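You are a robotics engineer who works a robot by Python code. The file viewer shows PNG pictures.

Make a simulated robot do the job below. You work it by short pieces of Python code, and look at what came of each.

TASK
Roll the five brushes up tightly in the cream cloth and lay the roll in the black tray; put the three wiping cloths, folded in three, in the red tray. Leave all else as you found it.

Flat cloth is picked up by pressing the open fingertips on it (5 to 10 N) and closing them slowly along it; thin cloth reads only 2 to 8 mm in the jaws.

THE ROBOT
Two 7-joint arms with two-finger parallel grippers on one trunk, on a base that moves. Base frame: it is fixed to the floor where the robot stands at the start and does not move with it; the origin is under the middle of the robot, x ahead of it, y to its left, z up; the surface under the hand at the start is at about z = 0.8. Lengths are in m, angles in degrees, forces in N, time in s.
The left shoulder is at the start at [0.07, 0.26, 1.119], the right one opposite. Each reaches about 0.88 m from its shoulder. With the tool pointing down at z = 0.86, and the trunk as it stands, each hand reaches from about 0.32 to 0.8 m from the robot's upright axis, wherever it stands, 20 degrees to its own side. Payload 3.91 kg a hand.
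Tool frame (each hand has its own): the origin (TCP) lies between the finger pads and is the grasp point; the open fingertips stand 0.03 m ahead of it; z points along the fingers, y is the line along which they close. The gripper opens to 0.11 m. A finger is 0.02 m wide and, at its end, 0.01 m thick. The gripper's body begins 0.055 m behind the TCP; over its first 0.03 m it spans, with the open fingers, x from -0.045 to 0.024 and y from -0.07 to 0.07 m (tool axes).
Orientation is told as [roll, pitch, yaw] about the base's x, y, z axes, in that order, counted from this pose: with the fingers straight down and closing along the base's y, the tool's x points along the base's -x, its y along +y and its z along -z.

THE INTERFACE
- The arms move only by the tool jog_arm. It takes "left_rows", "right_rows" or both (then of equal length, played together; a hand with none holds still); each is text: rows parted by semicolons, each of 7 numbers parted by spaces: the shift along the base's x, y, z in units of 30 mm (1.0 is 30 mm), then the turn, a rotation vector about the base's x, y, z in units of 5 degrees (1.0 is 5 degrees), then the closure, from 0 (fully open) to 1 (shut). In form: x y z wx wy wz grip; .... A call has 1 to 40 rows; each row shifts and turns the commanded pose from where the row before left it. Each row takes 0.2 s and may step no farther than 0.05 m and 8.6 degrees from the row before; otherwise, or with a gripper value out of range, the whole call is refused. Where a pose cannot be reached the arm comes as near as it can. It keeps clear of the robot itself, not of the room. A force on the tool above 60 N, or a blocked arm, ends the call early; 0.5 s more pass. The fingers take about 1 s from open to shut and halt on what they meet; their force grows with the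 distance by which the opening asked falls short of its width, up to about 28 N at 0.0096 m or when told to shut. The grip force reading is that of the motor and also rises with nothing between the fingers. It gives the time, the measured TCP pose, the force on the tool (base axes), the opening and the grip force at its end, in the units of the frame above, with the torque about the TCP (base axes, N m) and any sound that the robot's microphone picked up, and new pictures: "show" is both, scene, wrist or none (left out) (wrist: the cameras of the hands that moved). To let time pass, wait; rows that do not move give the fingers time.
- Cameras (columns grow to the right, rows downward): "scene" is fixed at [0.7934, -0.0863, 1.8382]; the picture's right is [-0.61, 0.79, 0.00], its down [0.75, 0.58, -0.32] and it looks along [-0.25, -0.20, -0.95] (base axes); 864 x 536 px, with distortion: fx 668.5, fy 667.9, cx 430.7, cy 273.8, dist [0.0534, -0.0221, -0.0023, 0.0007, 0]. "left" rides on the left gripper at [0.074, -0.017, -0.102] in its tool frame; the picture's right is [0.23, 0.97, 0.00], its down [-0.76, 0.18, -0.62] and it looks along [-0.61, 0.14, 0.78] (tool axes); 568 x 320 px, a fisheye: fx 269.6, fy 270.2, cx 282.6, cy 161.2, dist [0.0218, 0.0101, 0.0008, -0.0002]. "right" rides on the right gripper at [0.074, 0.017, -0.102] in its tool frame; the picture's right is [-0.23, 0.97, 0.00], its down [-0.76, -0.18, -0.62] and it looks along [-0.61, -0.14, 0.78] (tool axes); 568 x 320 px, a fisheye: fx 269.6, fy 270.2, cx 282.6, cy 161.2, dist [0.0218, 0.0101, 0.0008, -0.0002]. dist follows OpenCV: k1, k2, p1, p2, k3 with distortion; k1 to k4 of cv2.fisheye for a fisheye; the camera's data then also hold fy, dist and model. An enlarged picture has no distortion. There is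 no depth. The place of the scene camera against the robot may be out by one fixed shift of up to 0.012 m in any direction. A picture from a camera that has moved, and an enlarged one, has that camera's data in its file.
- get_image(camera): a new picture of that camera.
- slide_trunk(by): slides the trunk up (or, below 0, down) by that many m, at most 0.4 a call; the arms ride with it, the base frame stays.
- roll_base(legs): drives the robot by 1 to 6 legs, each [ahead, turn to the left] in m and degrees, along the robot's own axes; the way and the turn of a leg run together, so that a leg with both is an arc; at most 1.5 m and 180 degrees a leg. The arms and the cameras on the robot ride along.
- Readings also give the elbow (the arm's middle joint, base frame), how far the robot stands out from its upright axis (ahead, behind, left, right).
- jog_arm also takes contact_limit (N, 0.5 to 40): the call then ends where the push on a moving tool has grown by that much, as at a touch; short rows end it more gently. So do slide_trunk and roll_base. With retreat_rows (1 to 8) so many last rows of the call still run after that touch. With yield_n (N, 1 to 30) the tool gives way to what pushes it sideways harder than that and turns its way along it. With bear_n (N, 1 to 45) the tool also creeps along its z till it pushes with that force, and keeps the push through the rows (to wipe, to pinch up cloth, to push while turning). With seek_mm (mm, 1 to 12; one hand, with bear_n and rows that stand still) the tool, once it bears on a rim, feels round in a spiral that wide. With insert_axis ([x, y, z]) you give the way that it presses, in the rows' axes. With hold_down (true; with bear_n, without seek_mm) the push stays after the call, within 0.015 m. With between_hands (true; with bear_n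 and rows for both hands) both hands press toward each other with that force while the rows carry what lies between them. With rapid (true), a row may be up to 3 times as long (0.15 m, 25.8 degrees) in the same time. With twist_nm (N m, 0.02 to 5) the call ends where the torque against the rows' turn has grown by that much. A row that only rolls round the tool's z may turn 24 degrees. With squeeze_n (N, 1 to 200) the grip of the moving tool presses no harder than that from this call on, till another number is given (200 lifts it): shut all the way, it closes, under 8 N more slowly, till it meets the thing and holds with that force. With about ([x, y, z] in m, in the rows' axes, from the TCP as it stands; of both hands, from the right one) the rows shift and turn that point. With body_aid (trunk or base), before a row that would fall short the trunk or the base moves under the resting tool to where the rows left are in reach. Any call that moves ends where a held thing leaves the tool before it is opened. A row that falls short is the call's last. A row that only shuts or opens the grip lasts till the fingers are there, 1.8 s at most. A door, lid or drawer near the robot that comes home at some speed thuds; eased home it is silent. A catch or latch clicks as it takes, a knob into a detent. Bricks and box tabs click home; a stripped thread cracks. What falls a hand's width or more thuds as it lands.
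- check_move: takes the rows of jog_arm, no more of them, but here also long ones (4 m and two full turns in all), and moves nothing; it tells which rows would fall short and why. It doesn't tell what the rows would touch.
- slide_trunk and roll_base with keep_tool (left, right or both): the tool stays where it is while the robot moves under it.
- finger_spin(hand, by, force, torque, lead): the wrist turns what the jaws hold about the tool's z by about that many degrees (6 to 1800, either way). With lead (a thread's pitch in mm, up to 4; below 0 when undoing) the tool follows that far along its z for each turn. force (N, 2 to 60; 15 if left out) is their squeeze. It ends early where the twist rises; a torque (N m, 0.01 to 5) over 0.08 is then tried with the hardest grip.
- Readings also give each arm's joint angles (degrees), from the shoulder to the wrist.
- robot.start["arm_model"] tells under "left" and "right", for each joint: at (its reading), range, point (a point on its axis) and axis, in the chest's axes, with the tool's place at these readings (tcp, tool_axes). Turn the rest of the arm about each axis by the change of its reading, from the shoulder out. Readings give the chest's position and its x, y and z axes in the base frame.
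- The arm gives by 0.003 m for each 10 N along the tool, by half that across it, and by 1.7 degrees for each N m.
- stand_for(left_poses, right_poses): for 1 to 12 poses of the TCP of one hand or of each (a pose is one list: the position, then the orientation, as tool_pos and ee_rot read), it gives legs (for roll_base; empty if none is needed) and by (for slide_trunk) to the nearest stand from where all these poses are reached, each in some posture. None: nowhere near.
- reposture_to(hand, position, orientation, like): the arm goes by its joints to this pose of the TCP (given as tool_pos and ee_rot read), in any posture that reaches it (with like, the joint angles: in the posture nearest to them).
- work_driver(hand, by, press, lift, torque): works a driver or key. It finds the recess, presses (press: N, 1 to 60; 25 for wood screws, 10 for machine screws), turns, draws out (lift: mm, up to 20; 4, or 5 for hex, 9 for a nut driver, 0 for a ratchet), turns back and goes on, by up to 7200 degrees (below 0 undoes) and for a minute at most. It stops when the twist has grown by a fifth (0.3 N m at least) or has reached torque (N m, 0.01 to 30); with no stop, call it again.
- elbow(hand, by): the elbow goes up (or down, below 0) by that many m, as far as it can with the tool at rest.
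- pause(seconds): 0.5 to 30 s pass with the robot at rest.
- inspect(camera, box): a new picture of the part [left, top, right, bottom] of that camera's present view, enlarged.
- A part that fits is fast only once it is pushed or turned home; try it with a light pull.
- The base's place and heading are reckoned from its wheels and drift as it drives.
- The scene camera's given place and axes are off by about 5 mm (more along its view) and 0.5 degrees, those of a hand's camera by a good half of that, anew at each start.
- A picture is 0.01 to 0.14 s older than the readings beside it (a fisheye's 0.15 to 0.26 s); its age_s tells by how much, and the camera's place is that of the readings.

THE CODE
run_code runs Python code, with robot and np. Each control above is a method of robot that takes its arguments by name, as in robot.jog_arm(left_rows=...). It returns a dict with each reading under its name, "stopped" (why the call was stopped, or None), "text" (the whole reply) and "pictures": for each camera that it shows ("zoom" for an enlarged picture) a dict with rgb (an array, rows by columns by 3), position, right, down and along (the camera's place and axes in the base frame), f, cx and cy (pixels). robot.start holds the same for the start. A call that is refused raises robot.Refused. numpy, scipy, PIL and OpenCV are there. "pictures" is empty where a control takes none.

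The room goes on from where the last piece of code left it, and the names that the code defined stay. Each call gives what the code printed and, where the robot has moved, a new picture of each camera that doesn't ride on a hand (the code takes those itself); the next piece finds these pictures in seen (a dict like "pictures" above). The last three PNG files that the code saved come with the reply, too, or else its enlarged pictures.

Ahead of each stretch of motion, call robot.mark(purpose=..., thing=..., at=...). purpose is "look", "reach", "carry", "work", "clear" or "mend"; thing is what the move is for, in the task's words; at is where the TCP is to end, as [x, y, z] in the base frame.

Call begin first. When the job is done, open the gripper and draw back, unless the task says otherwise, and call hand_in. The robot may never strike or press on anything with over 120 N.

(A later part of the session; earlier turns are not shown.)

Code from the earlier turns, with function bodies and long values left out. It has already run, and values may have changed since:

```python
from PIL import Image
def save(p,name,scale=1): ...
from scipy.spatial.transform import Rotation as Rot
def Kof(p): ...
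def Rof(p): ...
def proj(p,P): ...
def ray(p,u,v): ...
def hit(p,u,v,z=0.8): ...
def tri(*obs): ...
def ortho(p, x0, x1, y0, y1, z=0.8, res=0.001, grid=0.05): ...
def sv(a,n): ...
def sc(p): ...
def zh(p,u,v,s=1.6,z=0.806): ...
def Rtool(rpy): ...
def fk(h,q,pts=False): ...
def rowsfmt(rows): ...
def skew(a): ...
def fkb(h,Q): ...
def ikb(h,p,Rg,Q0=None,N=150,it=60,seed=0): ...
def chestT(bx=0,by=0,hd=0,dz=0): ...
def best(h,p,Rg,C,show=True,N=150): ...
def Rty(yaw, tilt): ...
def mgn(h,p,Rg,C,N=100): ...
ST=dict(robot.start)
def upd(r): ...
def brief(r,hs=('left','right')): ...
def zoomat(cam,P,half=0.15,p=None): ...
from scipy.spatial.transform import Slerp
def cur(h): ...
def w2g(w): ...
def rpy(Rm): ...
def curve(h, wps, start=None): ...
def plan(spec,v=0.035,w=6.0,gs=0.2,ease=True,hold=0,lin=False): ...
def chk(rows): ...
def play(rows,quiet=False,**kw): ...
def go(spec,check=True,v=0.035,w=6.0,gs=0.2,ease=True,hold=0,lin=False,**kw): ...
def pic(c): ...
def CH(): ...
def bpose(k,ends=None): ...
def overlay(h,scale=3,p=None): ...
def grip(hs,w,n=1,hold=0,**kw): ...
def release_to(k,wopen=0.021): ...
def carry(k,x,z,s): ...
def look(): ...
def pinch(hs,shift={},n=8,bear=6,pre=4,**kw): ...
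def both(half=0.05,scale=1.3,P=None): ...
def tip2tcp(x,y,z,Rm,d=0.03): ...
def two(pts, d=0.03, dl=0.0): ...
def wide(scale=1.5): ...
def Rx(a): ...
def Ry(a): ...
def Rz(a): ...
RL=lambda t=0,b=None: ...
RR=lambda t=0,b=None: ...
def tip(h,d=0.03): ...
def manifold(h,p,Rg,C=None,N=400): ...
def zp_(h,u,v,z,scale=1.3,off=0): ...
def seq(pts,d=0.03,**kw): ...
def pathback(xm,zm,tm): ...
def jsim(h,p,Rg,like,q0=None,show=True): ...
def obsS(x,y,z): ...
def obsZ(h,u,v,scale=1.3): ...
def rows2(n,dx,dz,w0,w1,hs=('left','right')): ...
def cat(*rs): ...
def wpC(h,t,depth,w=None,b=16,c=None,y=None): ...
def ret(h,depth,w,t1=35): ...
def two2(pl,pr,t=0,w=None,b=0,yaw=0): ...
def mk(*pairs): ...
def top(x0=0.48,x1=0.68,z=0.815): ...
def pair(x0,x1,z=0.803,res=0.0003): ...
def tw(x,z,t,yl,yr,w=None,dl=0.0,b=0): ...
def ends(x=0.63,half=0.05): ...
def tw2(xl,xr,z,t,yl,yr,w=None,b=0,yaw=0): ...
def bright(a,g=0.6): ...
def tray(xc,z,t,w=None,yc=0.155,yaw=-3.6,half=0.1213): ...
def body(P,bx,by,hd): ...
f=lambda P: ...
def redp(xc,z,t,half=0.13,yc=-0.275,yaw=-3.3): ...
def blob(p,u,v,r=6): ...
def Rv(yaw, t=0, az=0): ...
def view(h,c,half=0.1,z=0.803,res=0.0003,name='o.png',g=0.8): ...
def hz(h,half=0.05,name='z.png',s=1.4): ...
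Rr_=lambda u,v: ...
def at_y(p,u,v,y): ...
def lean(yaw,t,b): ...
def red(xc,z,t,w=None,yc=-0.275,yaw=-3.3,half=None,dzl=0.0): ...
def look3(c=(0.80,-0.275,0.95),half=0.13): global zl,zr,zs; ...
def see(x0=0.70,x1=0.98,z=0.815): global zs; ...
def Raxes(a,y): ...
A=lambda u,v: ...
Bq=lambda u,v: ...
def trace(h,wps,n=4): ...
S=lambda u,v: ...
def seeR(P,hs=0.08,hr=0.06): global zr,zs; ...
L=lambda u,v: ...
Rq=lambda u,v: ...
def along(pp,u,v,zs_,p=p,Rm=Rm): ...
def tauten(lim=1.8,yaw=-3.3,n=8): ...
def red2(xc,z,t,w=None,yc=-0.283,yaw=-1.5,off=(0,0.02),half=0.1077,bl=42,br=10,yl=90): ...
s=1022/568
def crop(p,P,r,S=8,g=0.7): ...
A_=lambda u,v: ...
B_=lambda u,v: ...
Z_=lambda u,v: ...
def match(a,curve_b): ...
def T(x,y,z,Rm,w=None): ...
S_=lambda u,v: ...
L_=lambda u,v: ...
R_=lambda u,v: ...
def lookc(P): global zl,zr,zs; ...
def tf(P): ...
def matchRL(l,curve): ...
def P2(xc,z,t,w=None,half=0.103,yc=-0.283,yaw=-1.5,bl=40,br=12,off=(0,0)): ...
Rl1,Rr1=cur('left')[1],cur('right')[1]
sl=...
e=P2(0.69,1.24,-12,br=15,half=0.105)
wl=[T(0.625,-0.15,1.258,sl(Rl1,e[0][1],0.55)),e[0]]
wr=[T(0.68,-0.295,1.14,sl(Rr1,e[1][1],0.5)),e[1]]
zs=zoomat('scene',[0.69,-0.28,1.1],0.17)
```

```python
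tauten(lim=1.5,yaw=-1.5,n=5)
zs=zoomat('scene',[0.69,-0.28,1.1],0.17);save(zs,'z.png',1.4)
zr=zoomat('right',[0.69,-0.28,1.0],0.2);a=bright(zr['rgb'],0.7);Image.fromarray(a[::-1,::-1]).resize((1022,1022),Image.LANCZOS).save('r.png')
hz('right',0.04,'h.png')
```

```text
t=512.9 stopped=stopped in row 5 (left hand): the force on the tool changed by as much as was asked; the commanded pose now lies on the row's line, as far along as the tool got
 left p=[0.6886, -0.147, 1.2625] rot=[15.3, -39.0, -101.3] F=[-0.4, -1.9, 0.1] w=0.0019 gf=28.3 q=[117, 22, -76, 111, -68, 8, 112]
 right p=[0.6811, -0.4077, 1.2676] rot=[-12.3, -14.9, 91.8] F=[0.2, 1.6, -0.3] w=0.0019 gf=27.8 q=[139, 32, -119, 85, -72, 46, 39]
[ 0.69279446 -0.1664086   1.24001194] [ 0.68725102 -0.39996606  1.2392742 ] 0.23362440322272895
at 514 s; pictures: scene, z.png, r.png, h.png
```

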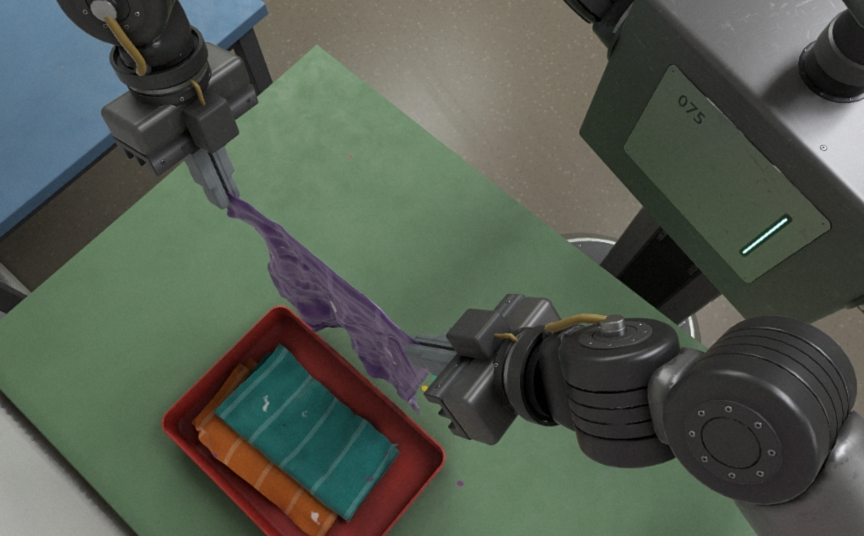

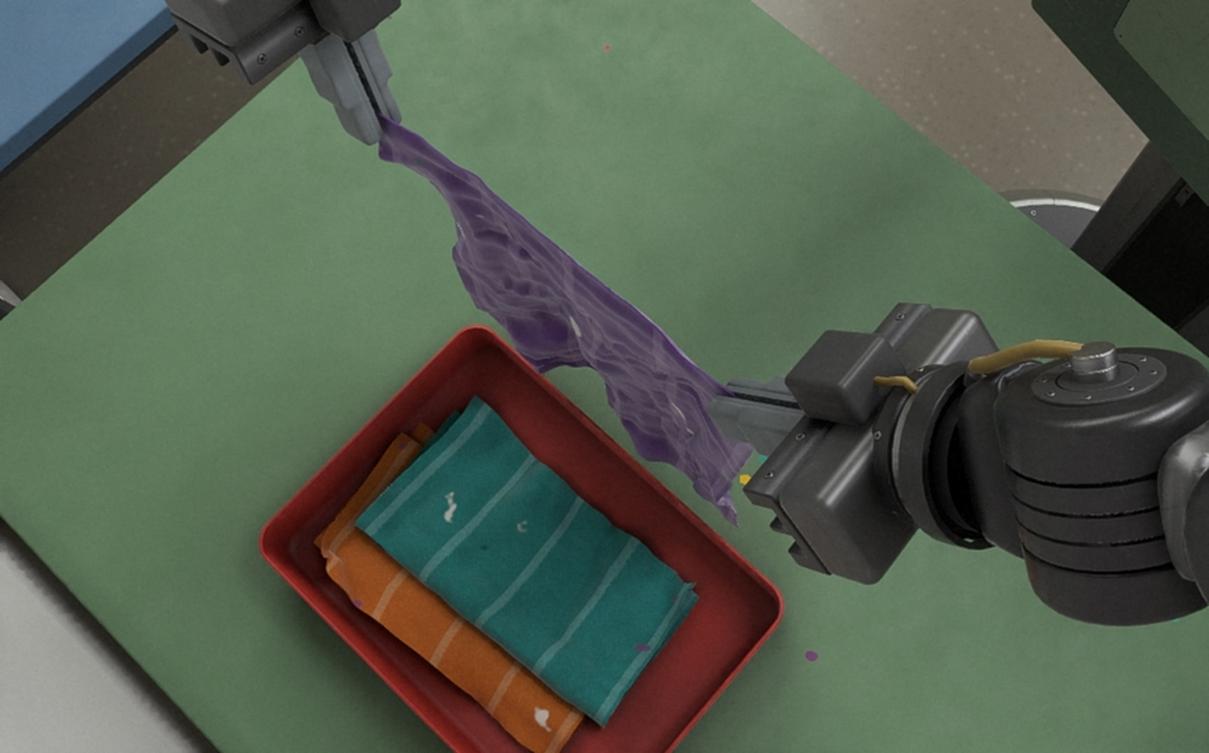

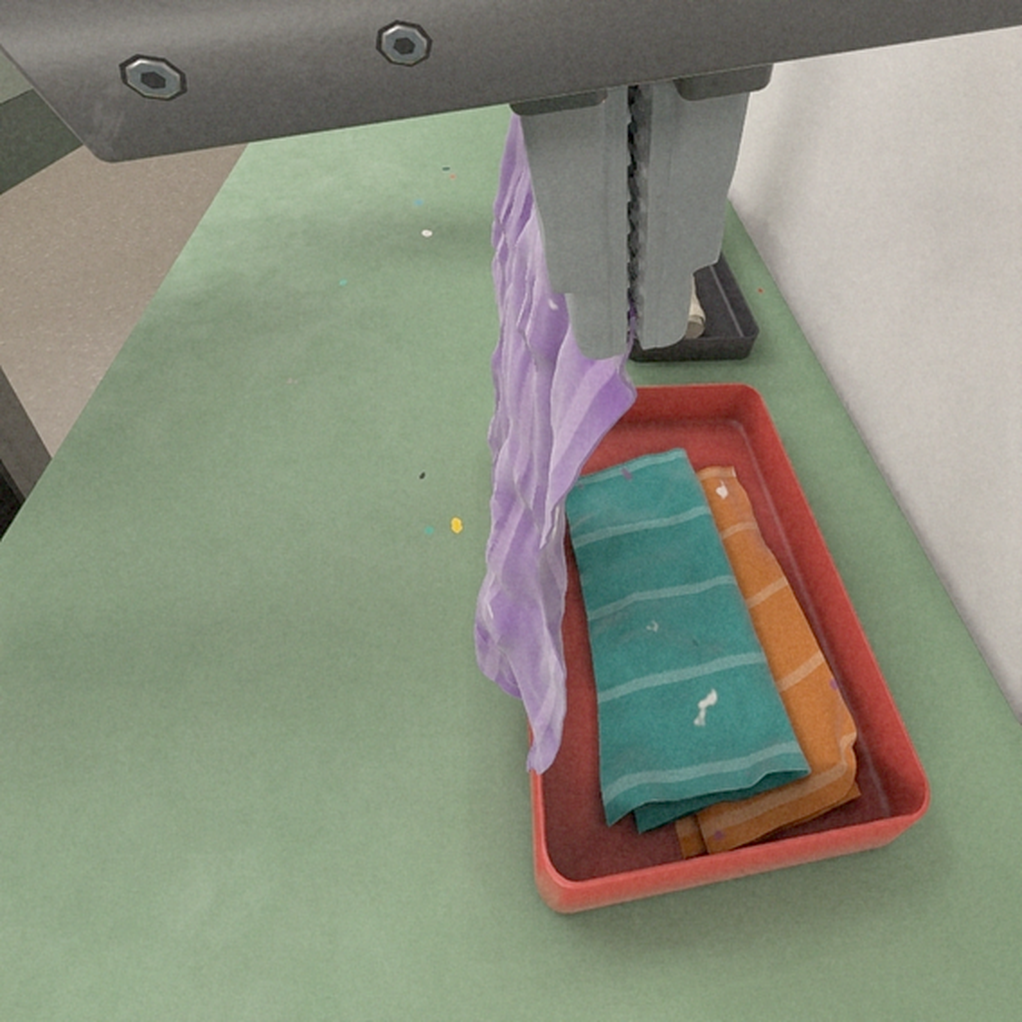

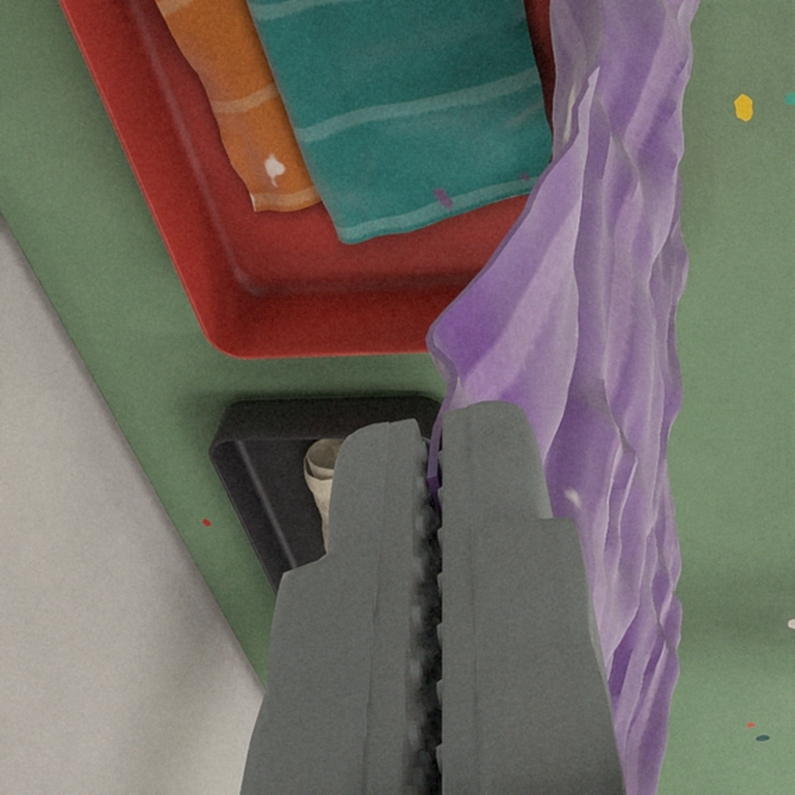

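```python
zs=zoomat('scene',[0.69,-0.28,0.95],0.085);save(zs,'z.png',1.6)
zr=zoomat('right',[0.69,-0.31,0.92],0.09);a=bright(zr['rgb'],0.9);Image.fromarray(a[::-1,::-1]).resize((1022,1022),Image.LANCZOS).save('r.png')
print(proj(zs,np.array([[0.69,-0.41,0.885],[0.69,-0.16,0.885],[0.69,-0.41,0.95],[0.69,-0.16,0.95]]))*1.6)
print((567-proj(zr,np.array([[0.69,-0.41,0.885],[0.69,-0.16,0.885],[0.69,-0.41,0.95],[0.69,-0.16,0.95]])))*s)
```

```text
[[335.99830553 203.43534873]
 [995.75008095 723.33513349]
 [290.48473023 138.05946113]
 [993.75525858 690.60177622]]
[[ 535.45247681 1284.27016188]
 [ 413.38433867  119.75343583]
 [ 563.56023037 1161.9369808 ]
 [ 421.67801031  -38.34076527]]
at 514 s; pictures: z.png, r.png
```

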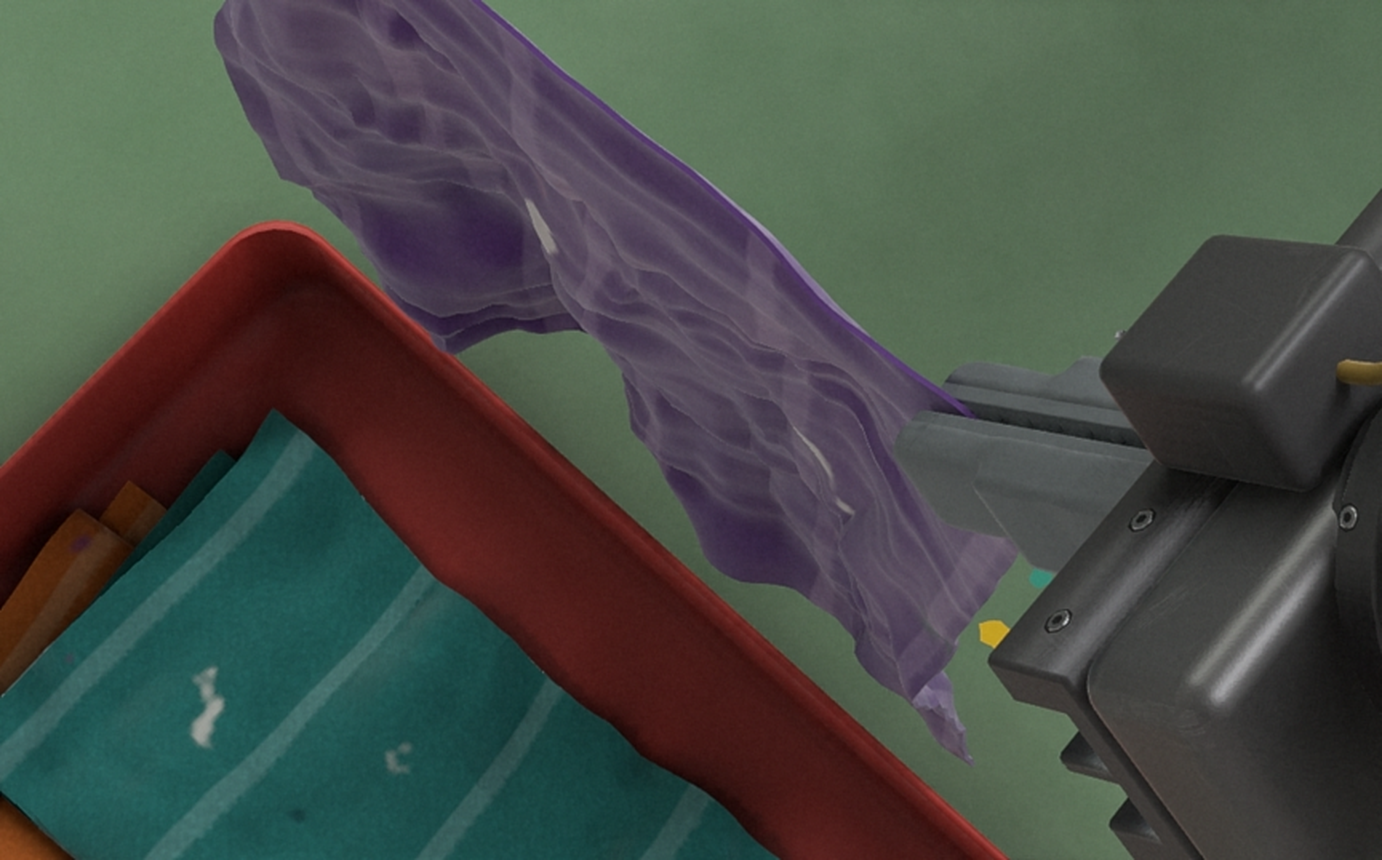

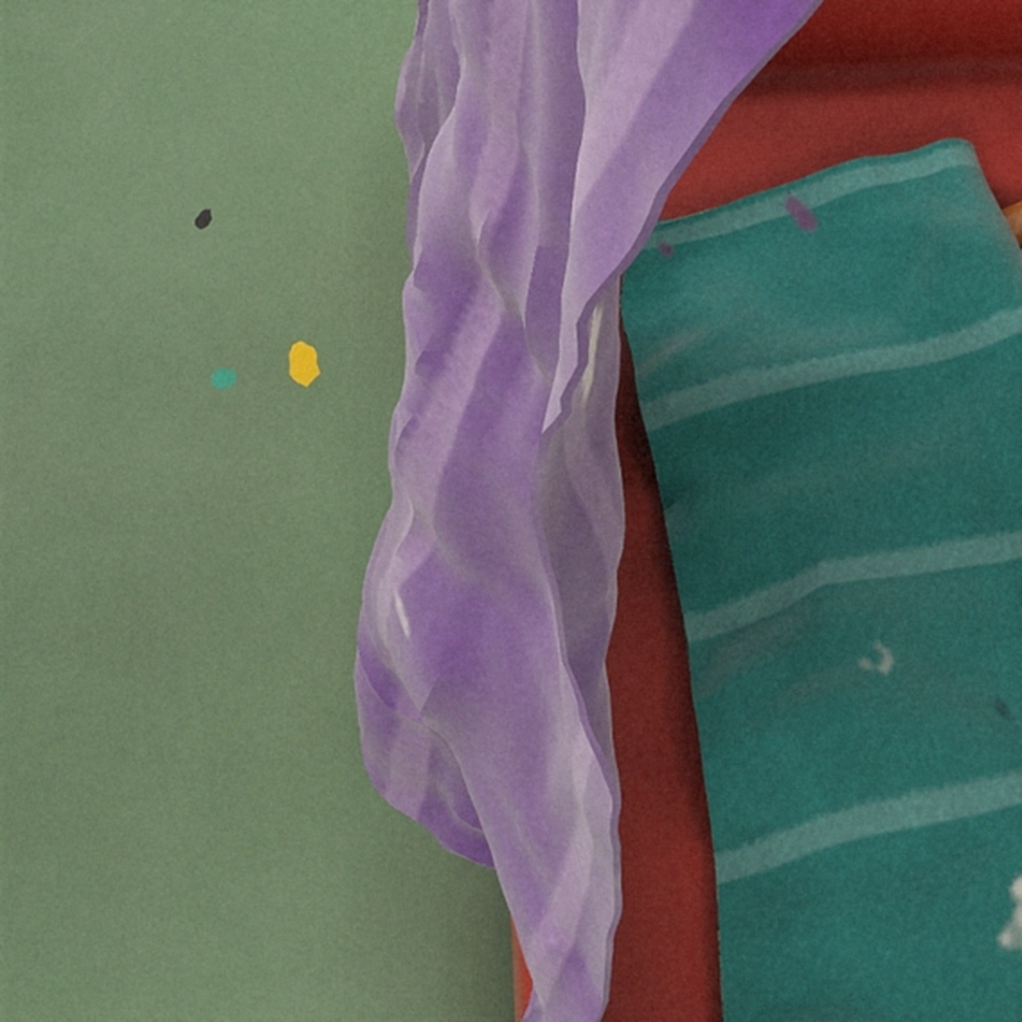

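```python
zr=zoomat('right',[0.69,-0.37,0.90],0.07);a=bright(zr['rgb'],1.0);Image.fromarray(a[::-1,::-1]).resize((1022,1022),Image.LANCZOS).save('r.png')
for z in (0.87,0.88,0.89,0.90,0.92):
    P=hit(zs,450/1.6,352/1.6,z);print(z,P,(567-proj(zr,P))*s, hit(zs,971/1.6,765/1.6,z))
P=hit(zs,280/1.6,180/1.6,0.97);print(P)
```

```text
0.87 [ 0.70215311 -0.35756683  0.87      ] [[526.8973191  844.69535593]] [ 0.70216977 -0.15958127  0.87      ]
0.88 [ 0.70300259 -0.35466179  0.88      ] [[533.9063144  799.26189392]] [ 0.70301908 -0.15872111  0.88      ]
0.89 [ 0.70385207 -0.35175674  0.89      ] [[541.02460788 753.11994308]] [ 0.70386839 -0.15786094  0.89      ]
0.9 [ 0.70470155 -0.34885169  0.9       ] [[548.25477623 706.25280092]] [ 0.7047177  -0.15700078  0.9       ]
0.92 [ 0.70640052 -0.34304159  0.92      ] [[563.06145568 610.27346579]] [ 0.70641632 -0.15528044  0.92      ]
[ 0.70278103 -0.39671308  0.97      ]
at 514 s; pictures: r.png
```

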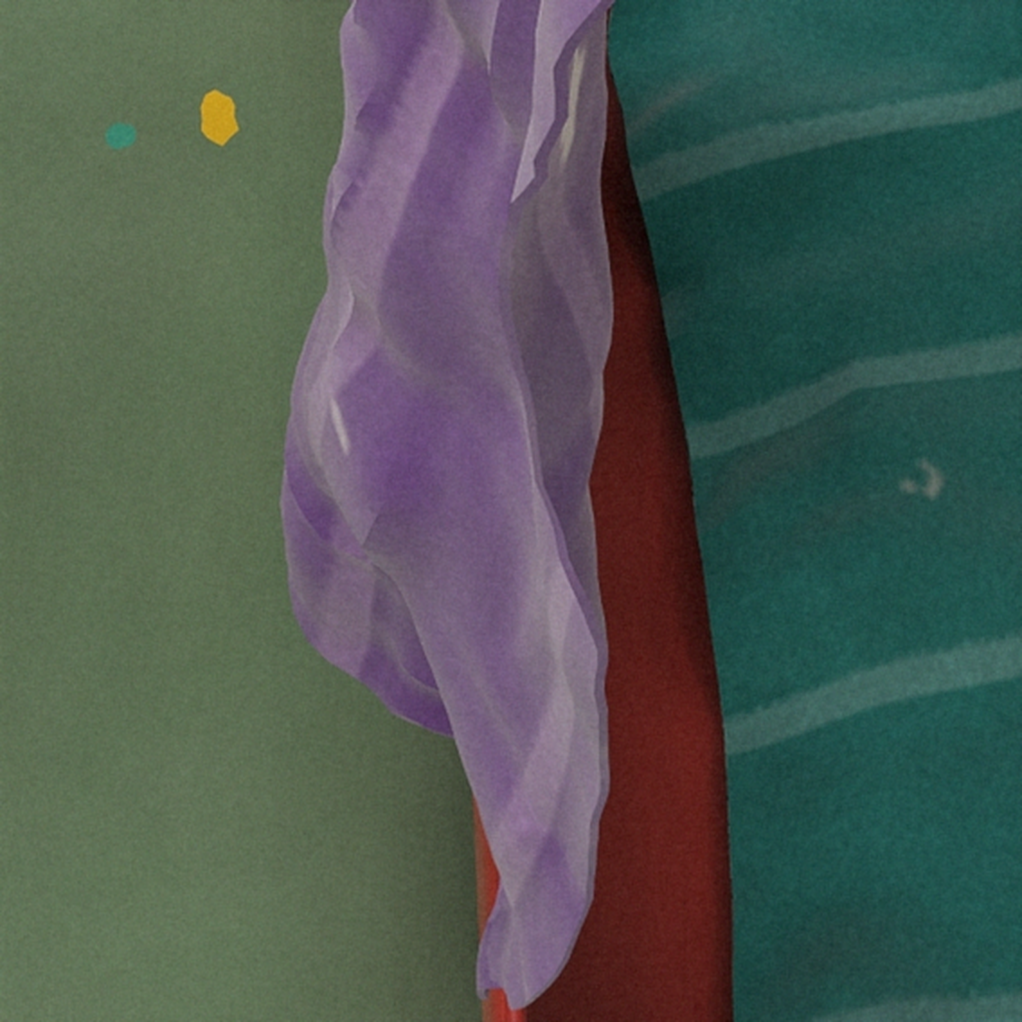

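```python
def PP(xc,z,t,w=None,**k):
    k.setdefault('half',0.1148);k.setdefault('br',15);return P2(xc,z,t,w,**k)
def run2(pts,**kw):
    return go({'left':[p[0] for p in pts],'right':[p[1] for p in pts]},**kw)
pts=[PP(0.695,1.205,-12),PP(0.76,1.178,-14),PP(0.83,1.145,-17)]
robot.mark(purpose='work',thing='purple wiping cloth (fold in three into the red tray)',at=pts[-1][0][0].round(3).tolist())
run2(pts,v=0.012,lin=True)
see()
```

```text
t=517.4 stopped=None
 left p=[0.8267, -0.1482, 1.1672] rot=[21.6, -37.9, -105.3] F=[-0.5, -0.5, 0.0] w=0.0019 gf=27.9 q=[105, 24, -85, 94, -59, 2, 84]
 right p=[0.8175, -0.4047, 1.1732] rot=[-17.7, -14.3, 92.9] F=[-0.1, 0.0, -0.2] w=0.0019 gf=27.3 q=[121, 20, -121, 62, -60, 41, 33]
at 518 s; pictures: scene, os.png, wide.png
```

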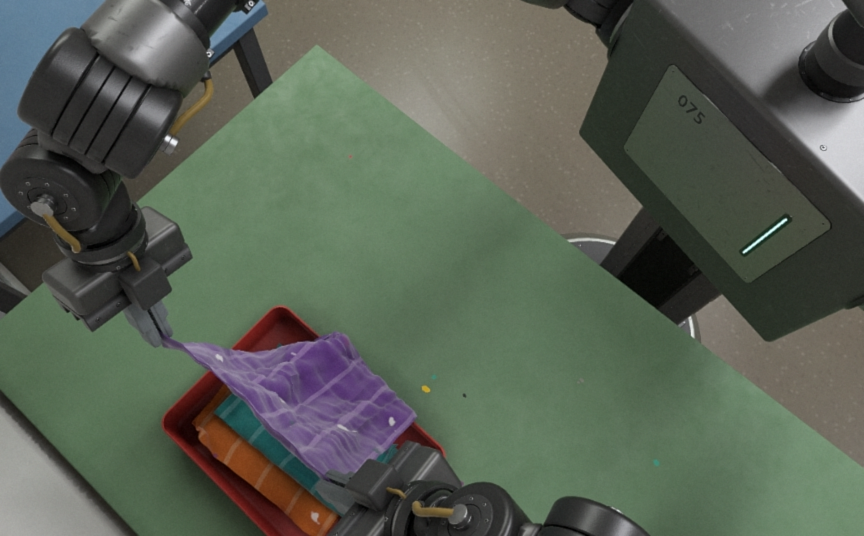

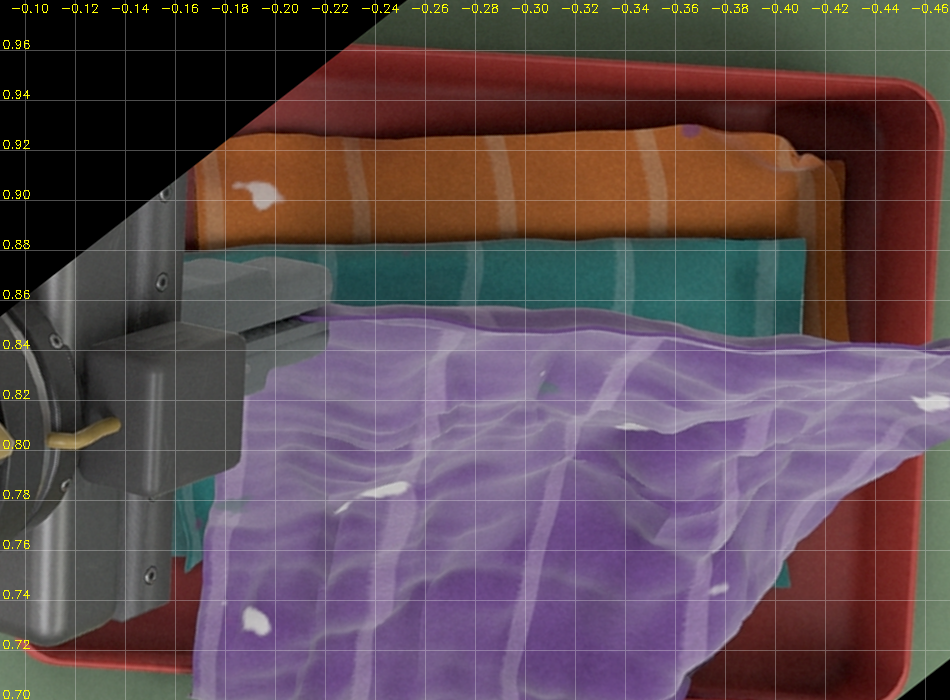

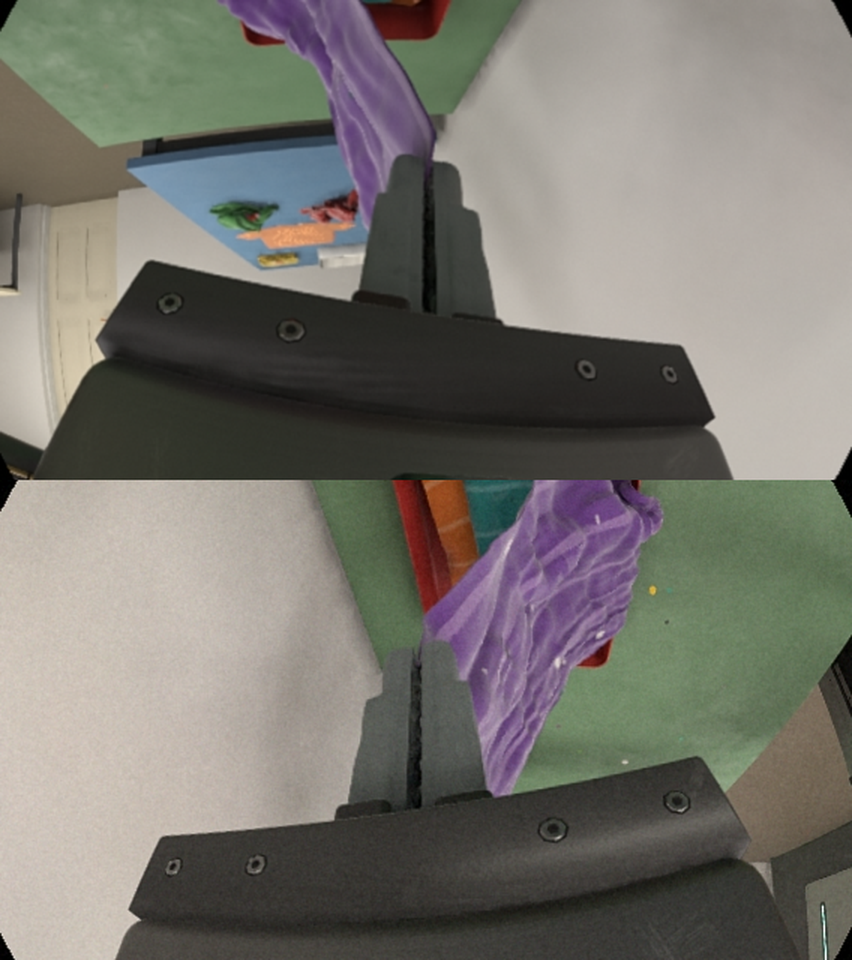

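```python
zs=zoomat('scene',[0.73,-0.29,0.87],0.11)
sv(bright(ortho(zs,0.63,0.86,-0.46,-0.12,z=0.865,res=0.0003,grid=0.02),0.85),'os.png')
zr=zoomat('right',[0.71,-0.33,0.88],0.1);a=bright(zr['rgb'],0.9);Image.fromarray(a[::-1,::-1]).resize((1022,1022),Image.LANCZOS).save('r.png')
```

```text
at 518 s; pictures: os.png, r.png
```

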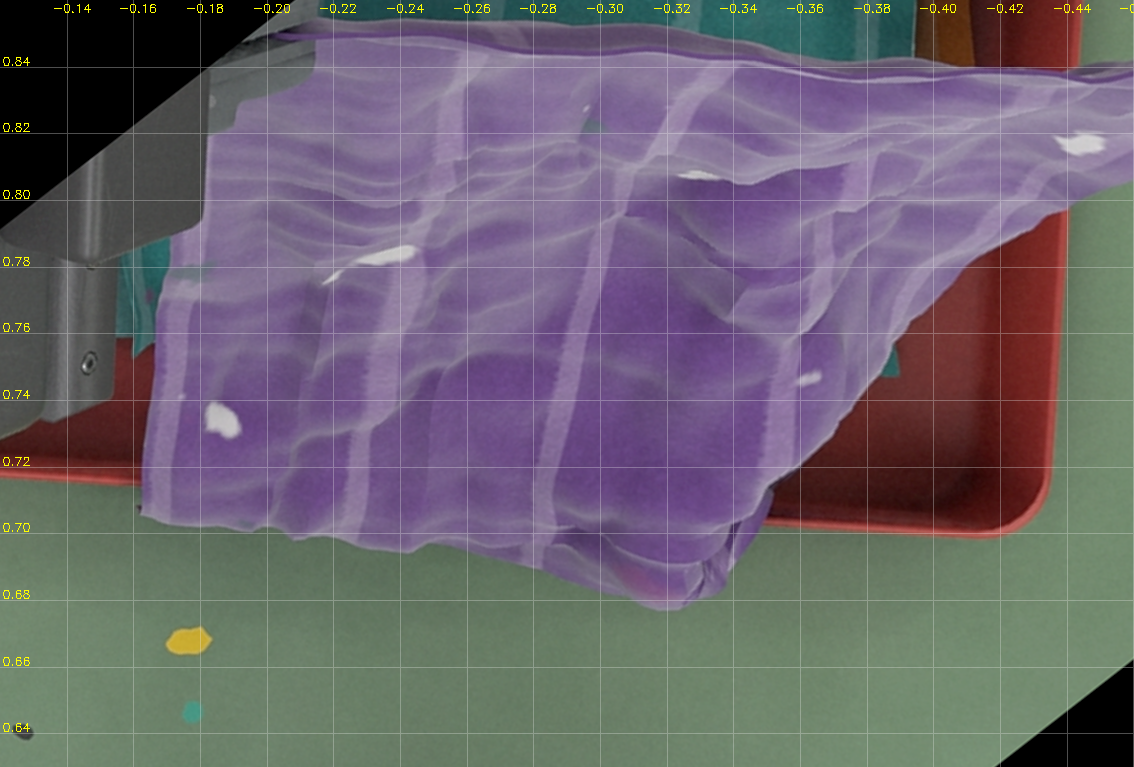

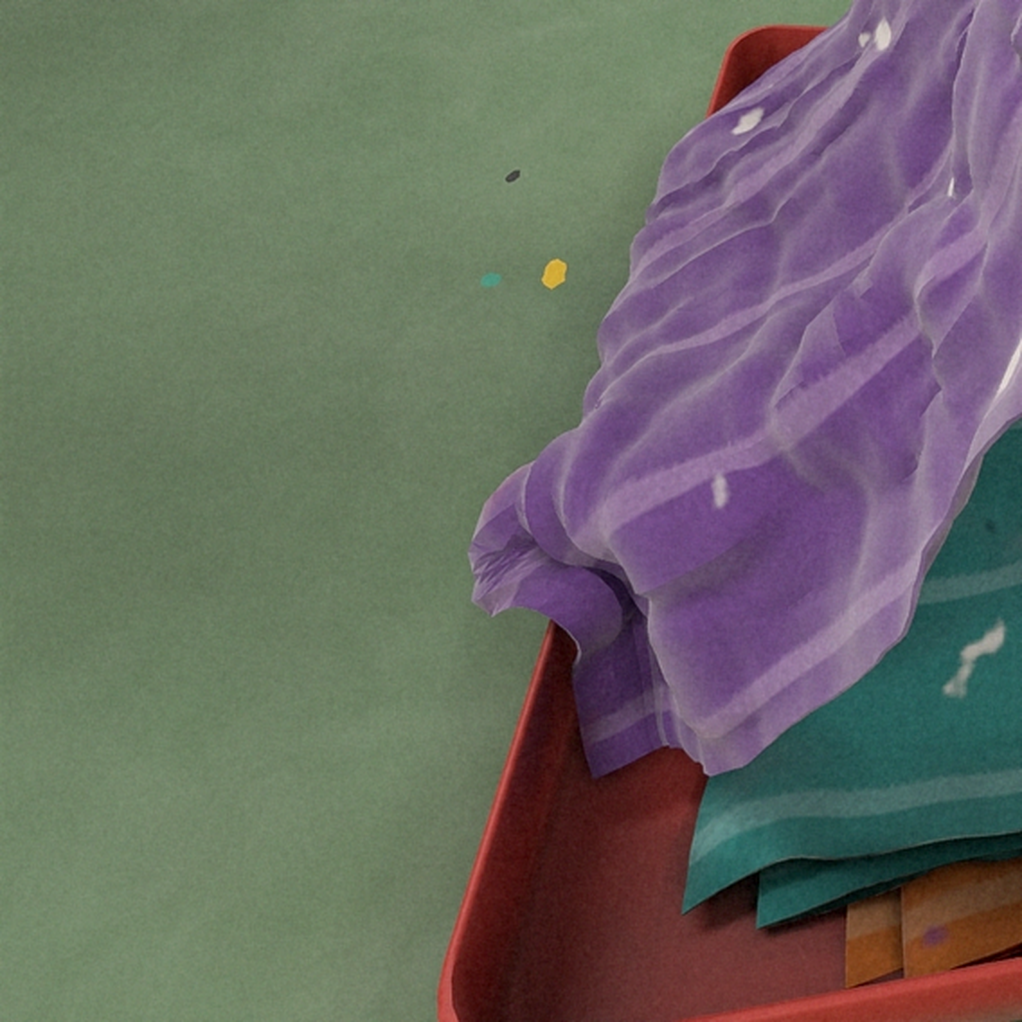

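```python
run2([PP(0.878,1.15,-20)],v=0.008,lin=True)
def seeP():
    global zs,zr
    zs=zoomat('scene',[0.82,-0.28,0.85],0.14)
    sv(bright(ortho(zs,0.66,0.98,-0.47,-0.09,z=0.83,res=0.0004,grid=0.02),0.85),'os.png')
    zr=zoomat('right',[0.81,-0.31,0.86],0.14);a=bright(zr['rgb'],0.9);Image.fromarray(a[::-1,::-1]).resize((1022,1022),Image.LANCZOS).save('r.png')
seeP()
```

```text
t=520.4 stopped=None
 left p=[0.8739, -0.1489, 1.1713] rot=[25.5, -37.0, -107.7] F=[-0.6, -0.5, -0.3] w=0.0019 gf=27.8 q=[105, 23, -86, 84, -58, 4, 75]
 right p=[0.8644, -0.4062, 1.1778] rot=[-20.4, -13.9, 93.8] F=[0.1, 0.3, -0.2] w=0.0019 gf=27.9 q=[118, 12, -128, 45, -57, 49, 29]
at 521 s; pictures: scene, os.png, r.png
```

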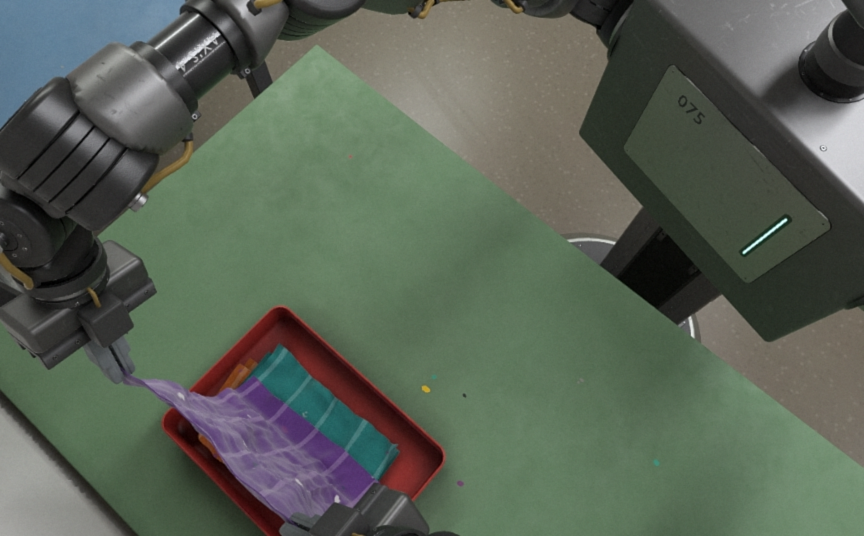

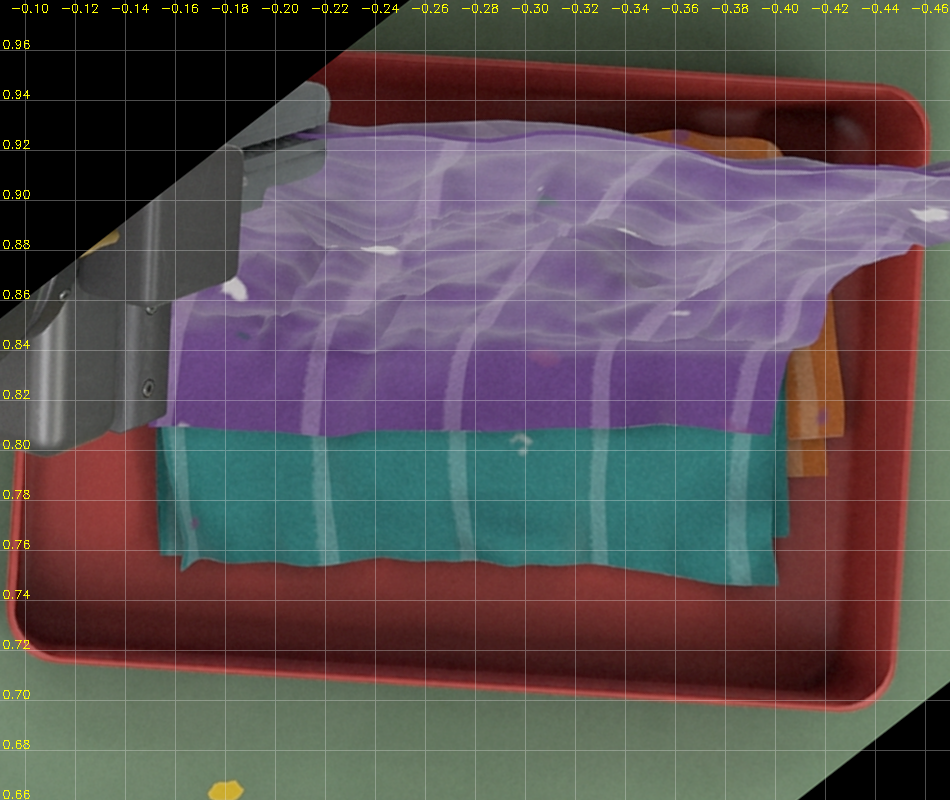

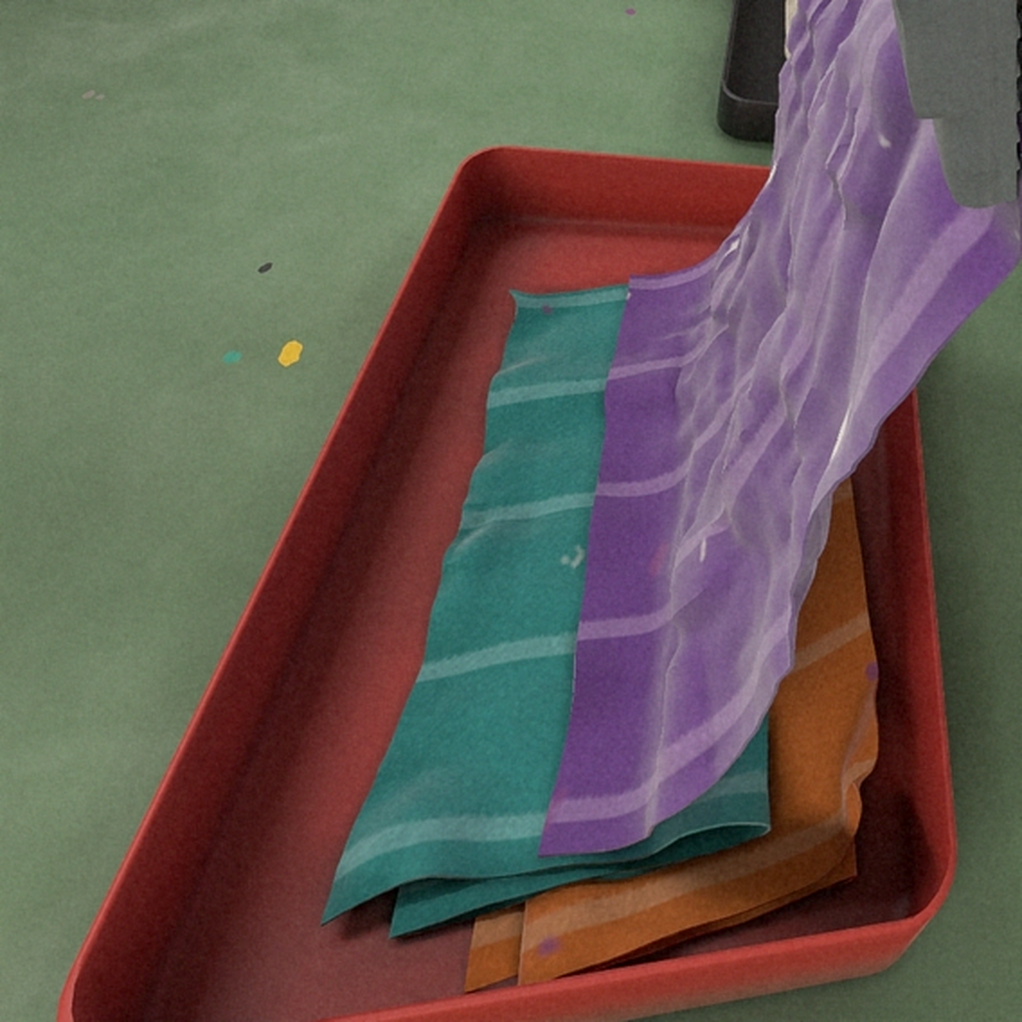

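```python
c=tri((zs,*proj(zs,np.array([0.806,-0.398,0.83]))[0]),R_(538,855));print(c)
kw=dict(yc=-0.280,yaw=-1.0)
for xc,z,t in ((0.908,1.065,-25),(0.79,0.95,-15),(0.912,0.85,-18),(0.912,0.85,-12)):
    e=PP(xc,z,t,**kw);C=CH();print(xc,z,[ikb(h,C[1].T@(x[0]-C[0]),C[1].T@x[1],Q0=[ST[h+'_joint angles']])[0].round() for h,x in zip(('left','right'),e)])
run2([PP(0.907,1.066,-24,**kw)],v=0.012,lin=True)
seeP()
```

```text
(array([ 0.80341381, -0.39719575,  0.83338817]), [0.0025, 0.0025])
0.908 1.065 [array([[ 96.,  25., -90.,  85., -48.,  -5.,  67.]]), array([[ 108.,   15., -119.,   48.,  -50.,   34.,   28.]])]
0.79 0.95 [array([[ 84.,  27., -90., 103., -46., -17.,  78.]]), array([[ 101.,   31., -112.,   78.,  -54.,   17.,   35.]])]
0.912 0.85 [array([[ 76.,  20., -95.,  68., -33.,  -2.,  53.]]), array([[  83.,    1., -137.,   14.,  -34.,   50.,   31.]])]
0.912 0.85 [array([[ 77.,  18., -95.,  63., -36.,   5.,  55.]]), array([], shape=(0, 7), dtype=float64)]
t=523.8 stopped=None
 left p=[0.8996, -0.1452, 1.087] rot=[30.4, -36.1, -109.9] F=[-0.4, -0.4, 0.0] w=0.0019 gf=28.5 q=[96, 25, -90, 84, -48, -4, 68]
 right p=[0.8931, -0.4029, 1.0928] rot=[-24.9, -13.9, 95.1] F=[-0.2, 0.1, -0.3] w=0.0019 gf=27.8 q=[109, 14, -121, 47, -50, 36, 30]
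at 524 s; pictures: scene, os.png, r.png
```

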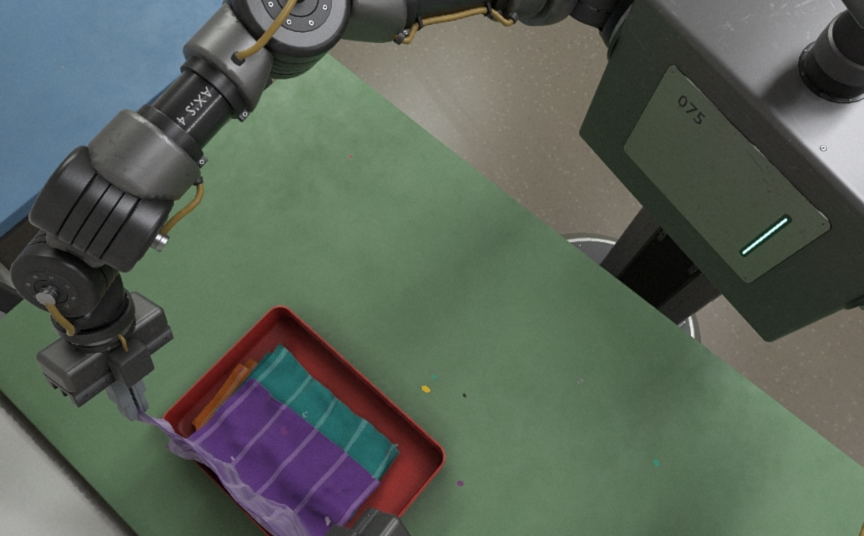

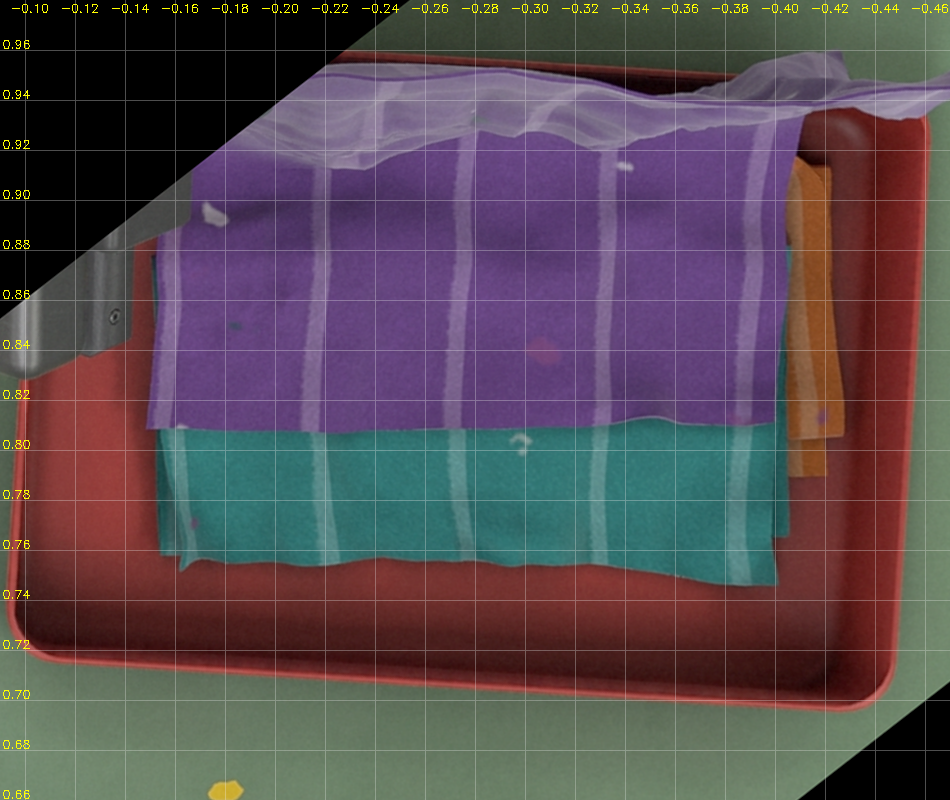

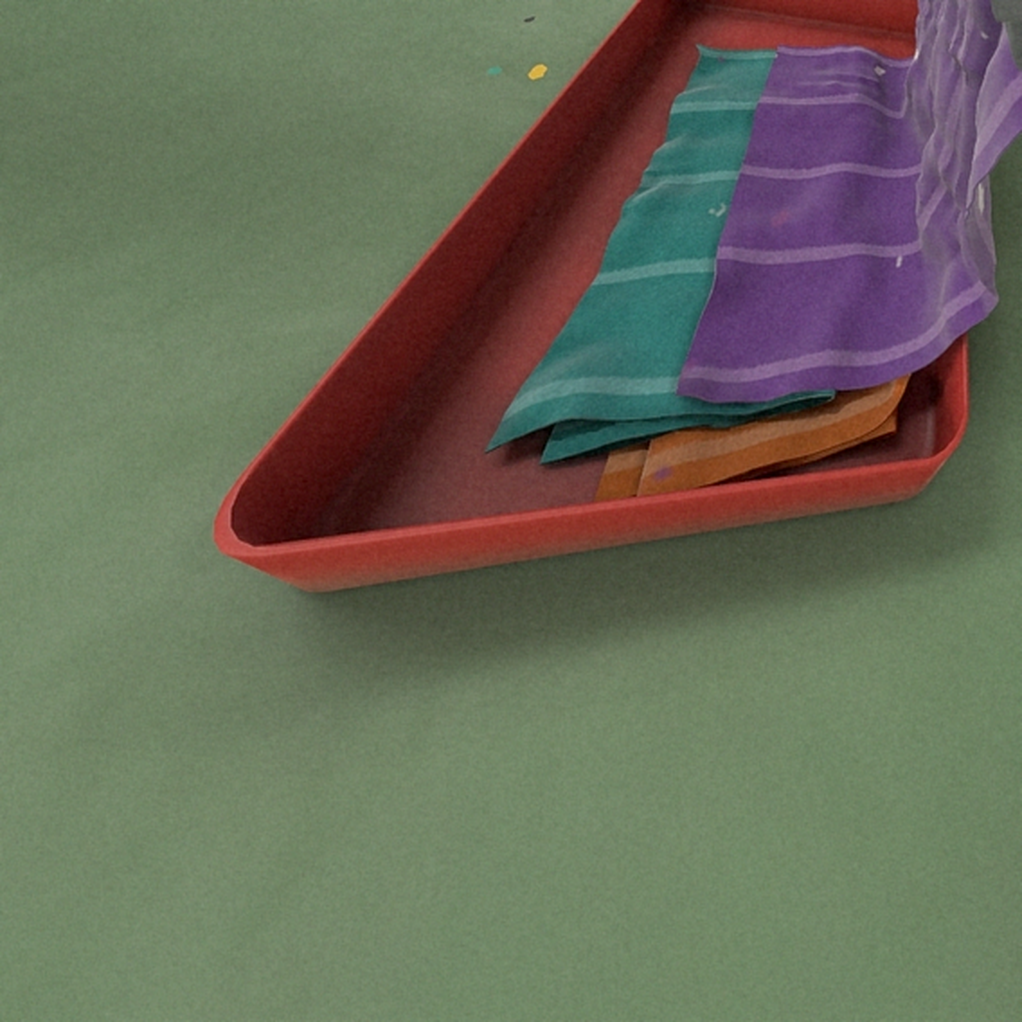

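```python
run2([PP(0.88,1.052,-22,**kw),PP(0.79,0.956,-14,**kw)],v=0.014,lin=True)
seeP()
```

```text
t=527.6 stopped=None
 left p=[0.7866, -0.1462, 0.9781] rot=[17.9, -38.5, -102.3] F=[-0.3, -0.4, -0.1] w=0.0019 gf=28.1 q=[86, 26, -92, 102, -46, -15, 80]
 right p=[0.7814, -0.4015, 0.9843] rot=[-14.4, -14.6, 92.9] F=[-0.2, 0.0, 0.0] w=0.0019 gf=27.9 q=[105, 29, -119, 78, -50, 22, 38]
at 528 s; pictures: scene, os.png, r.png
```

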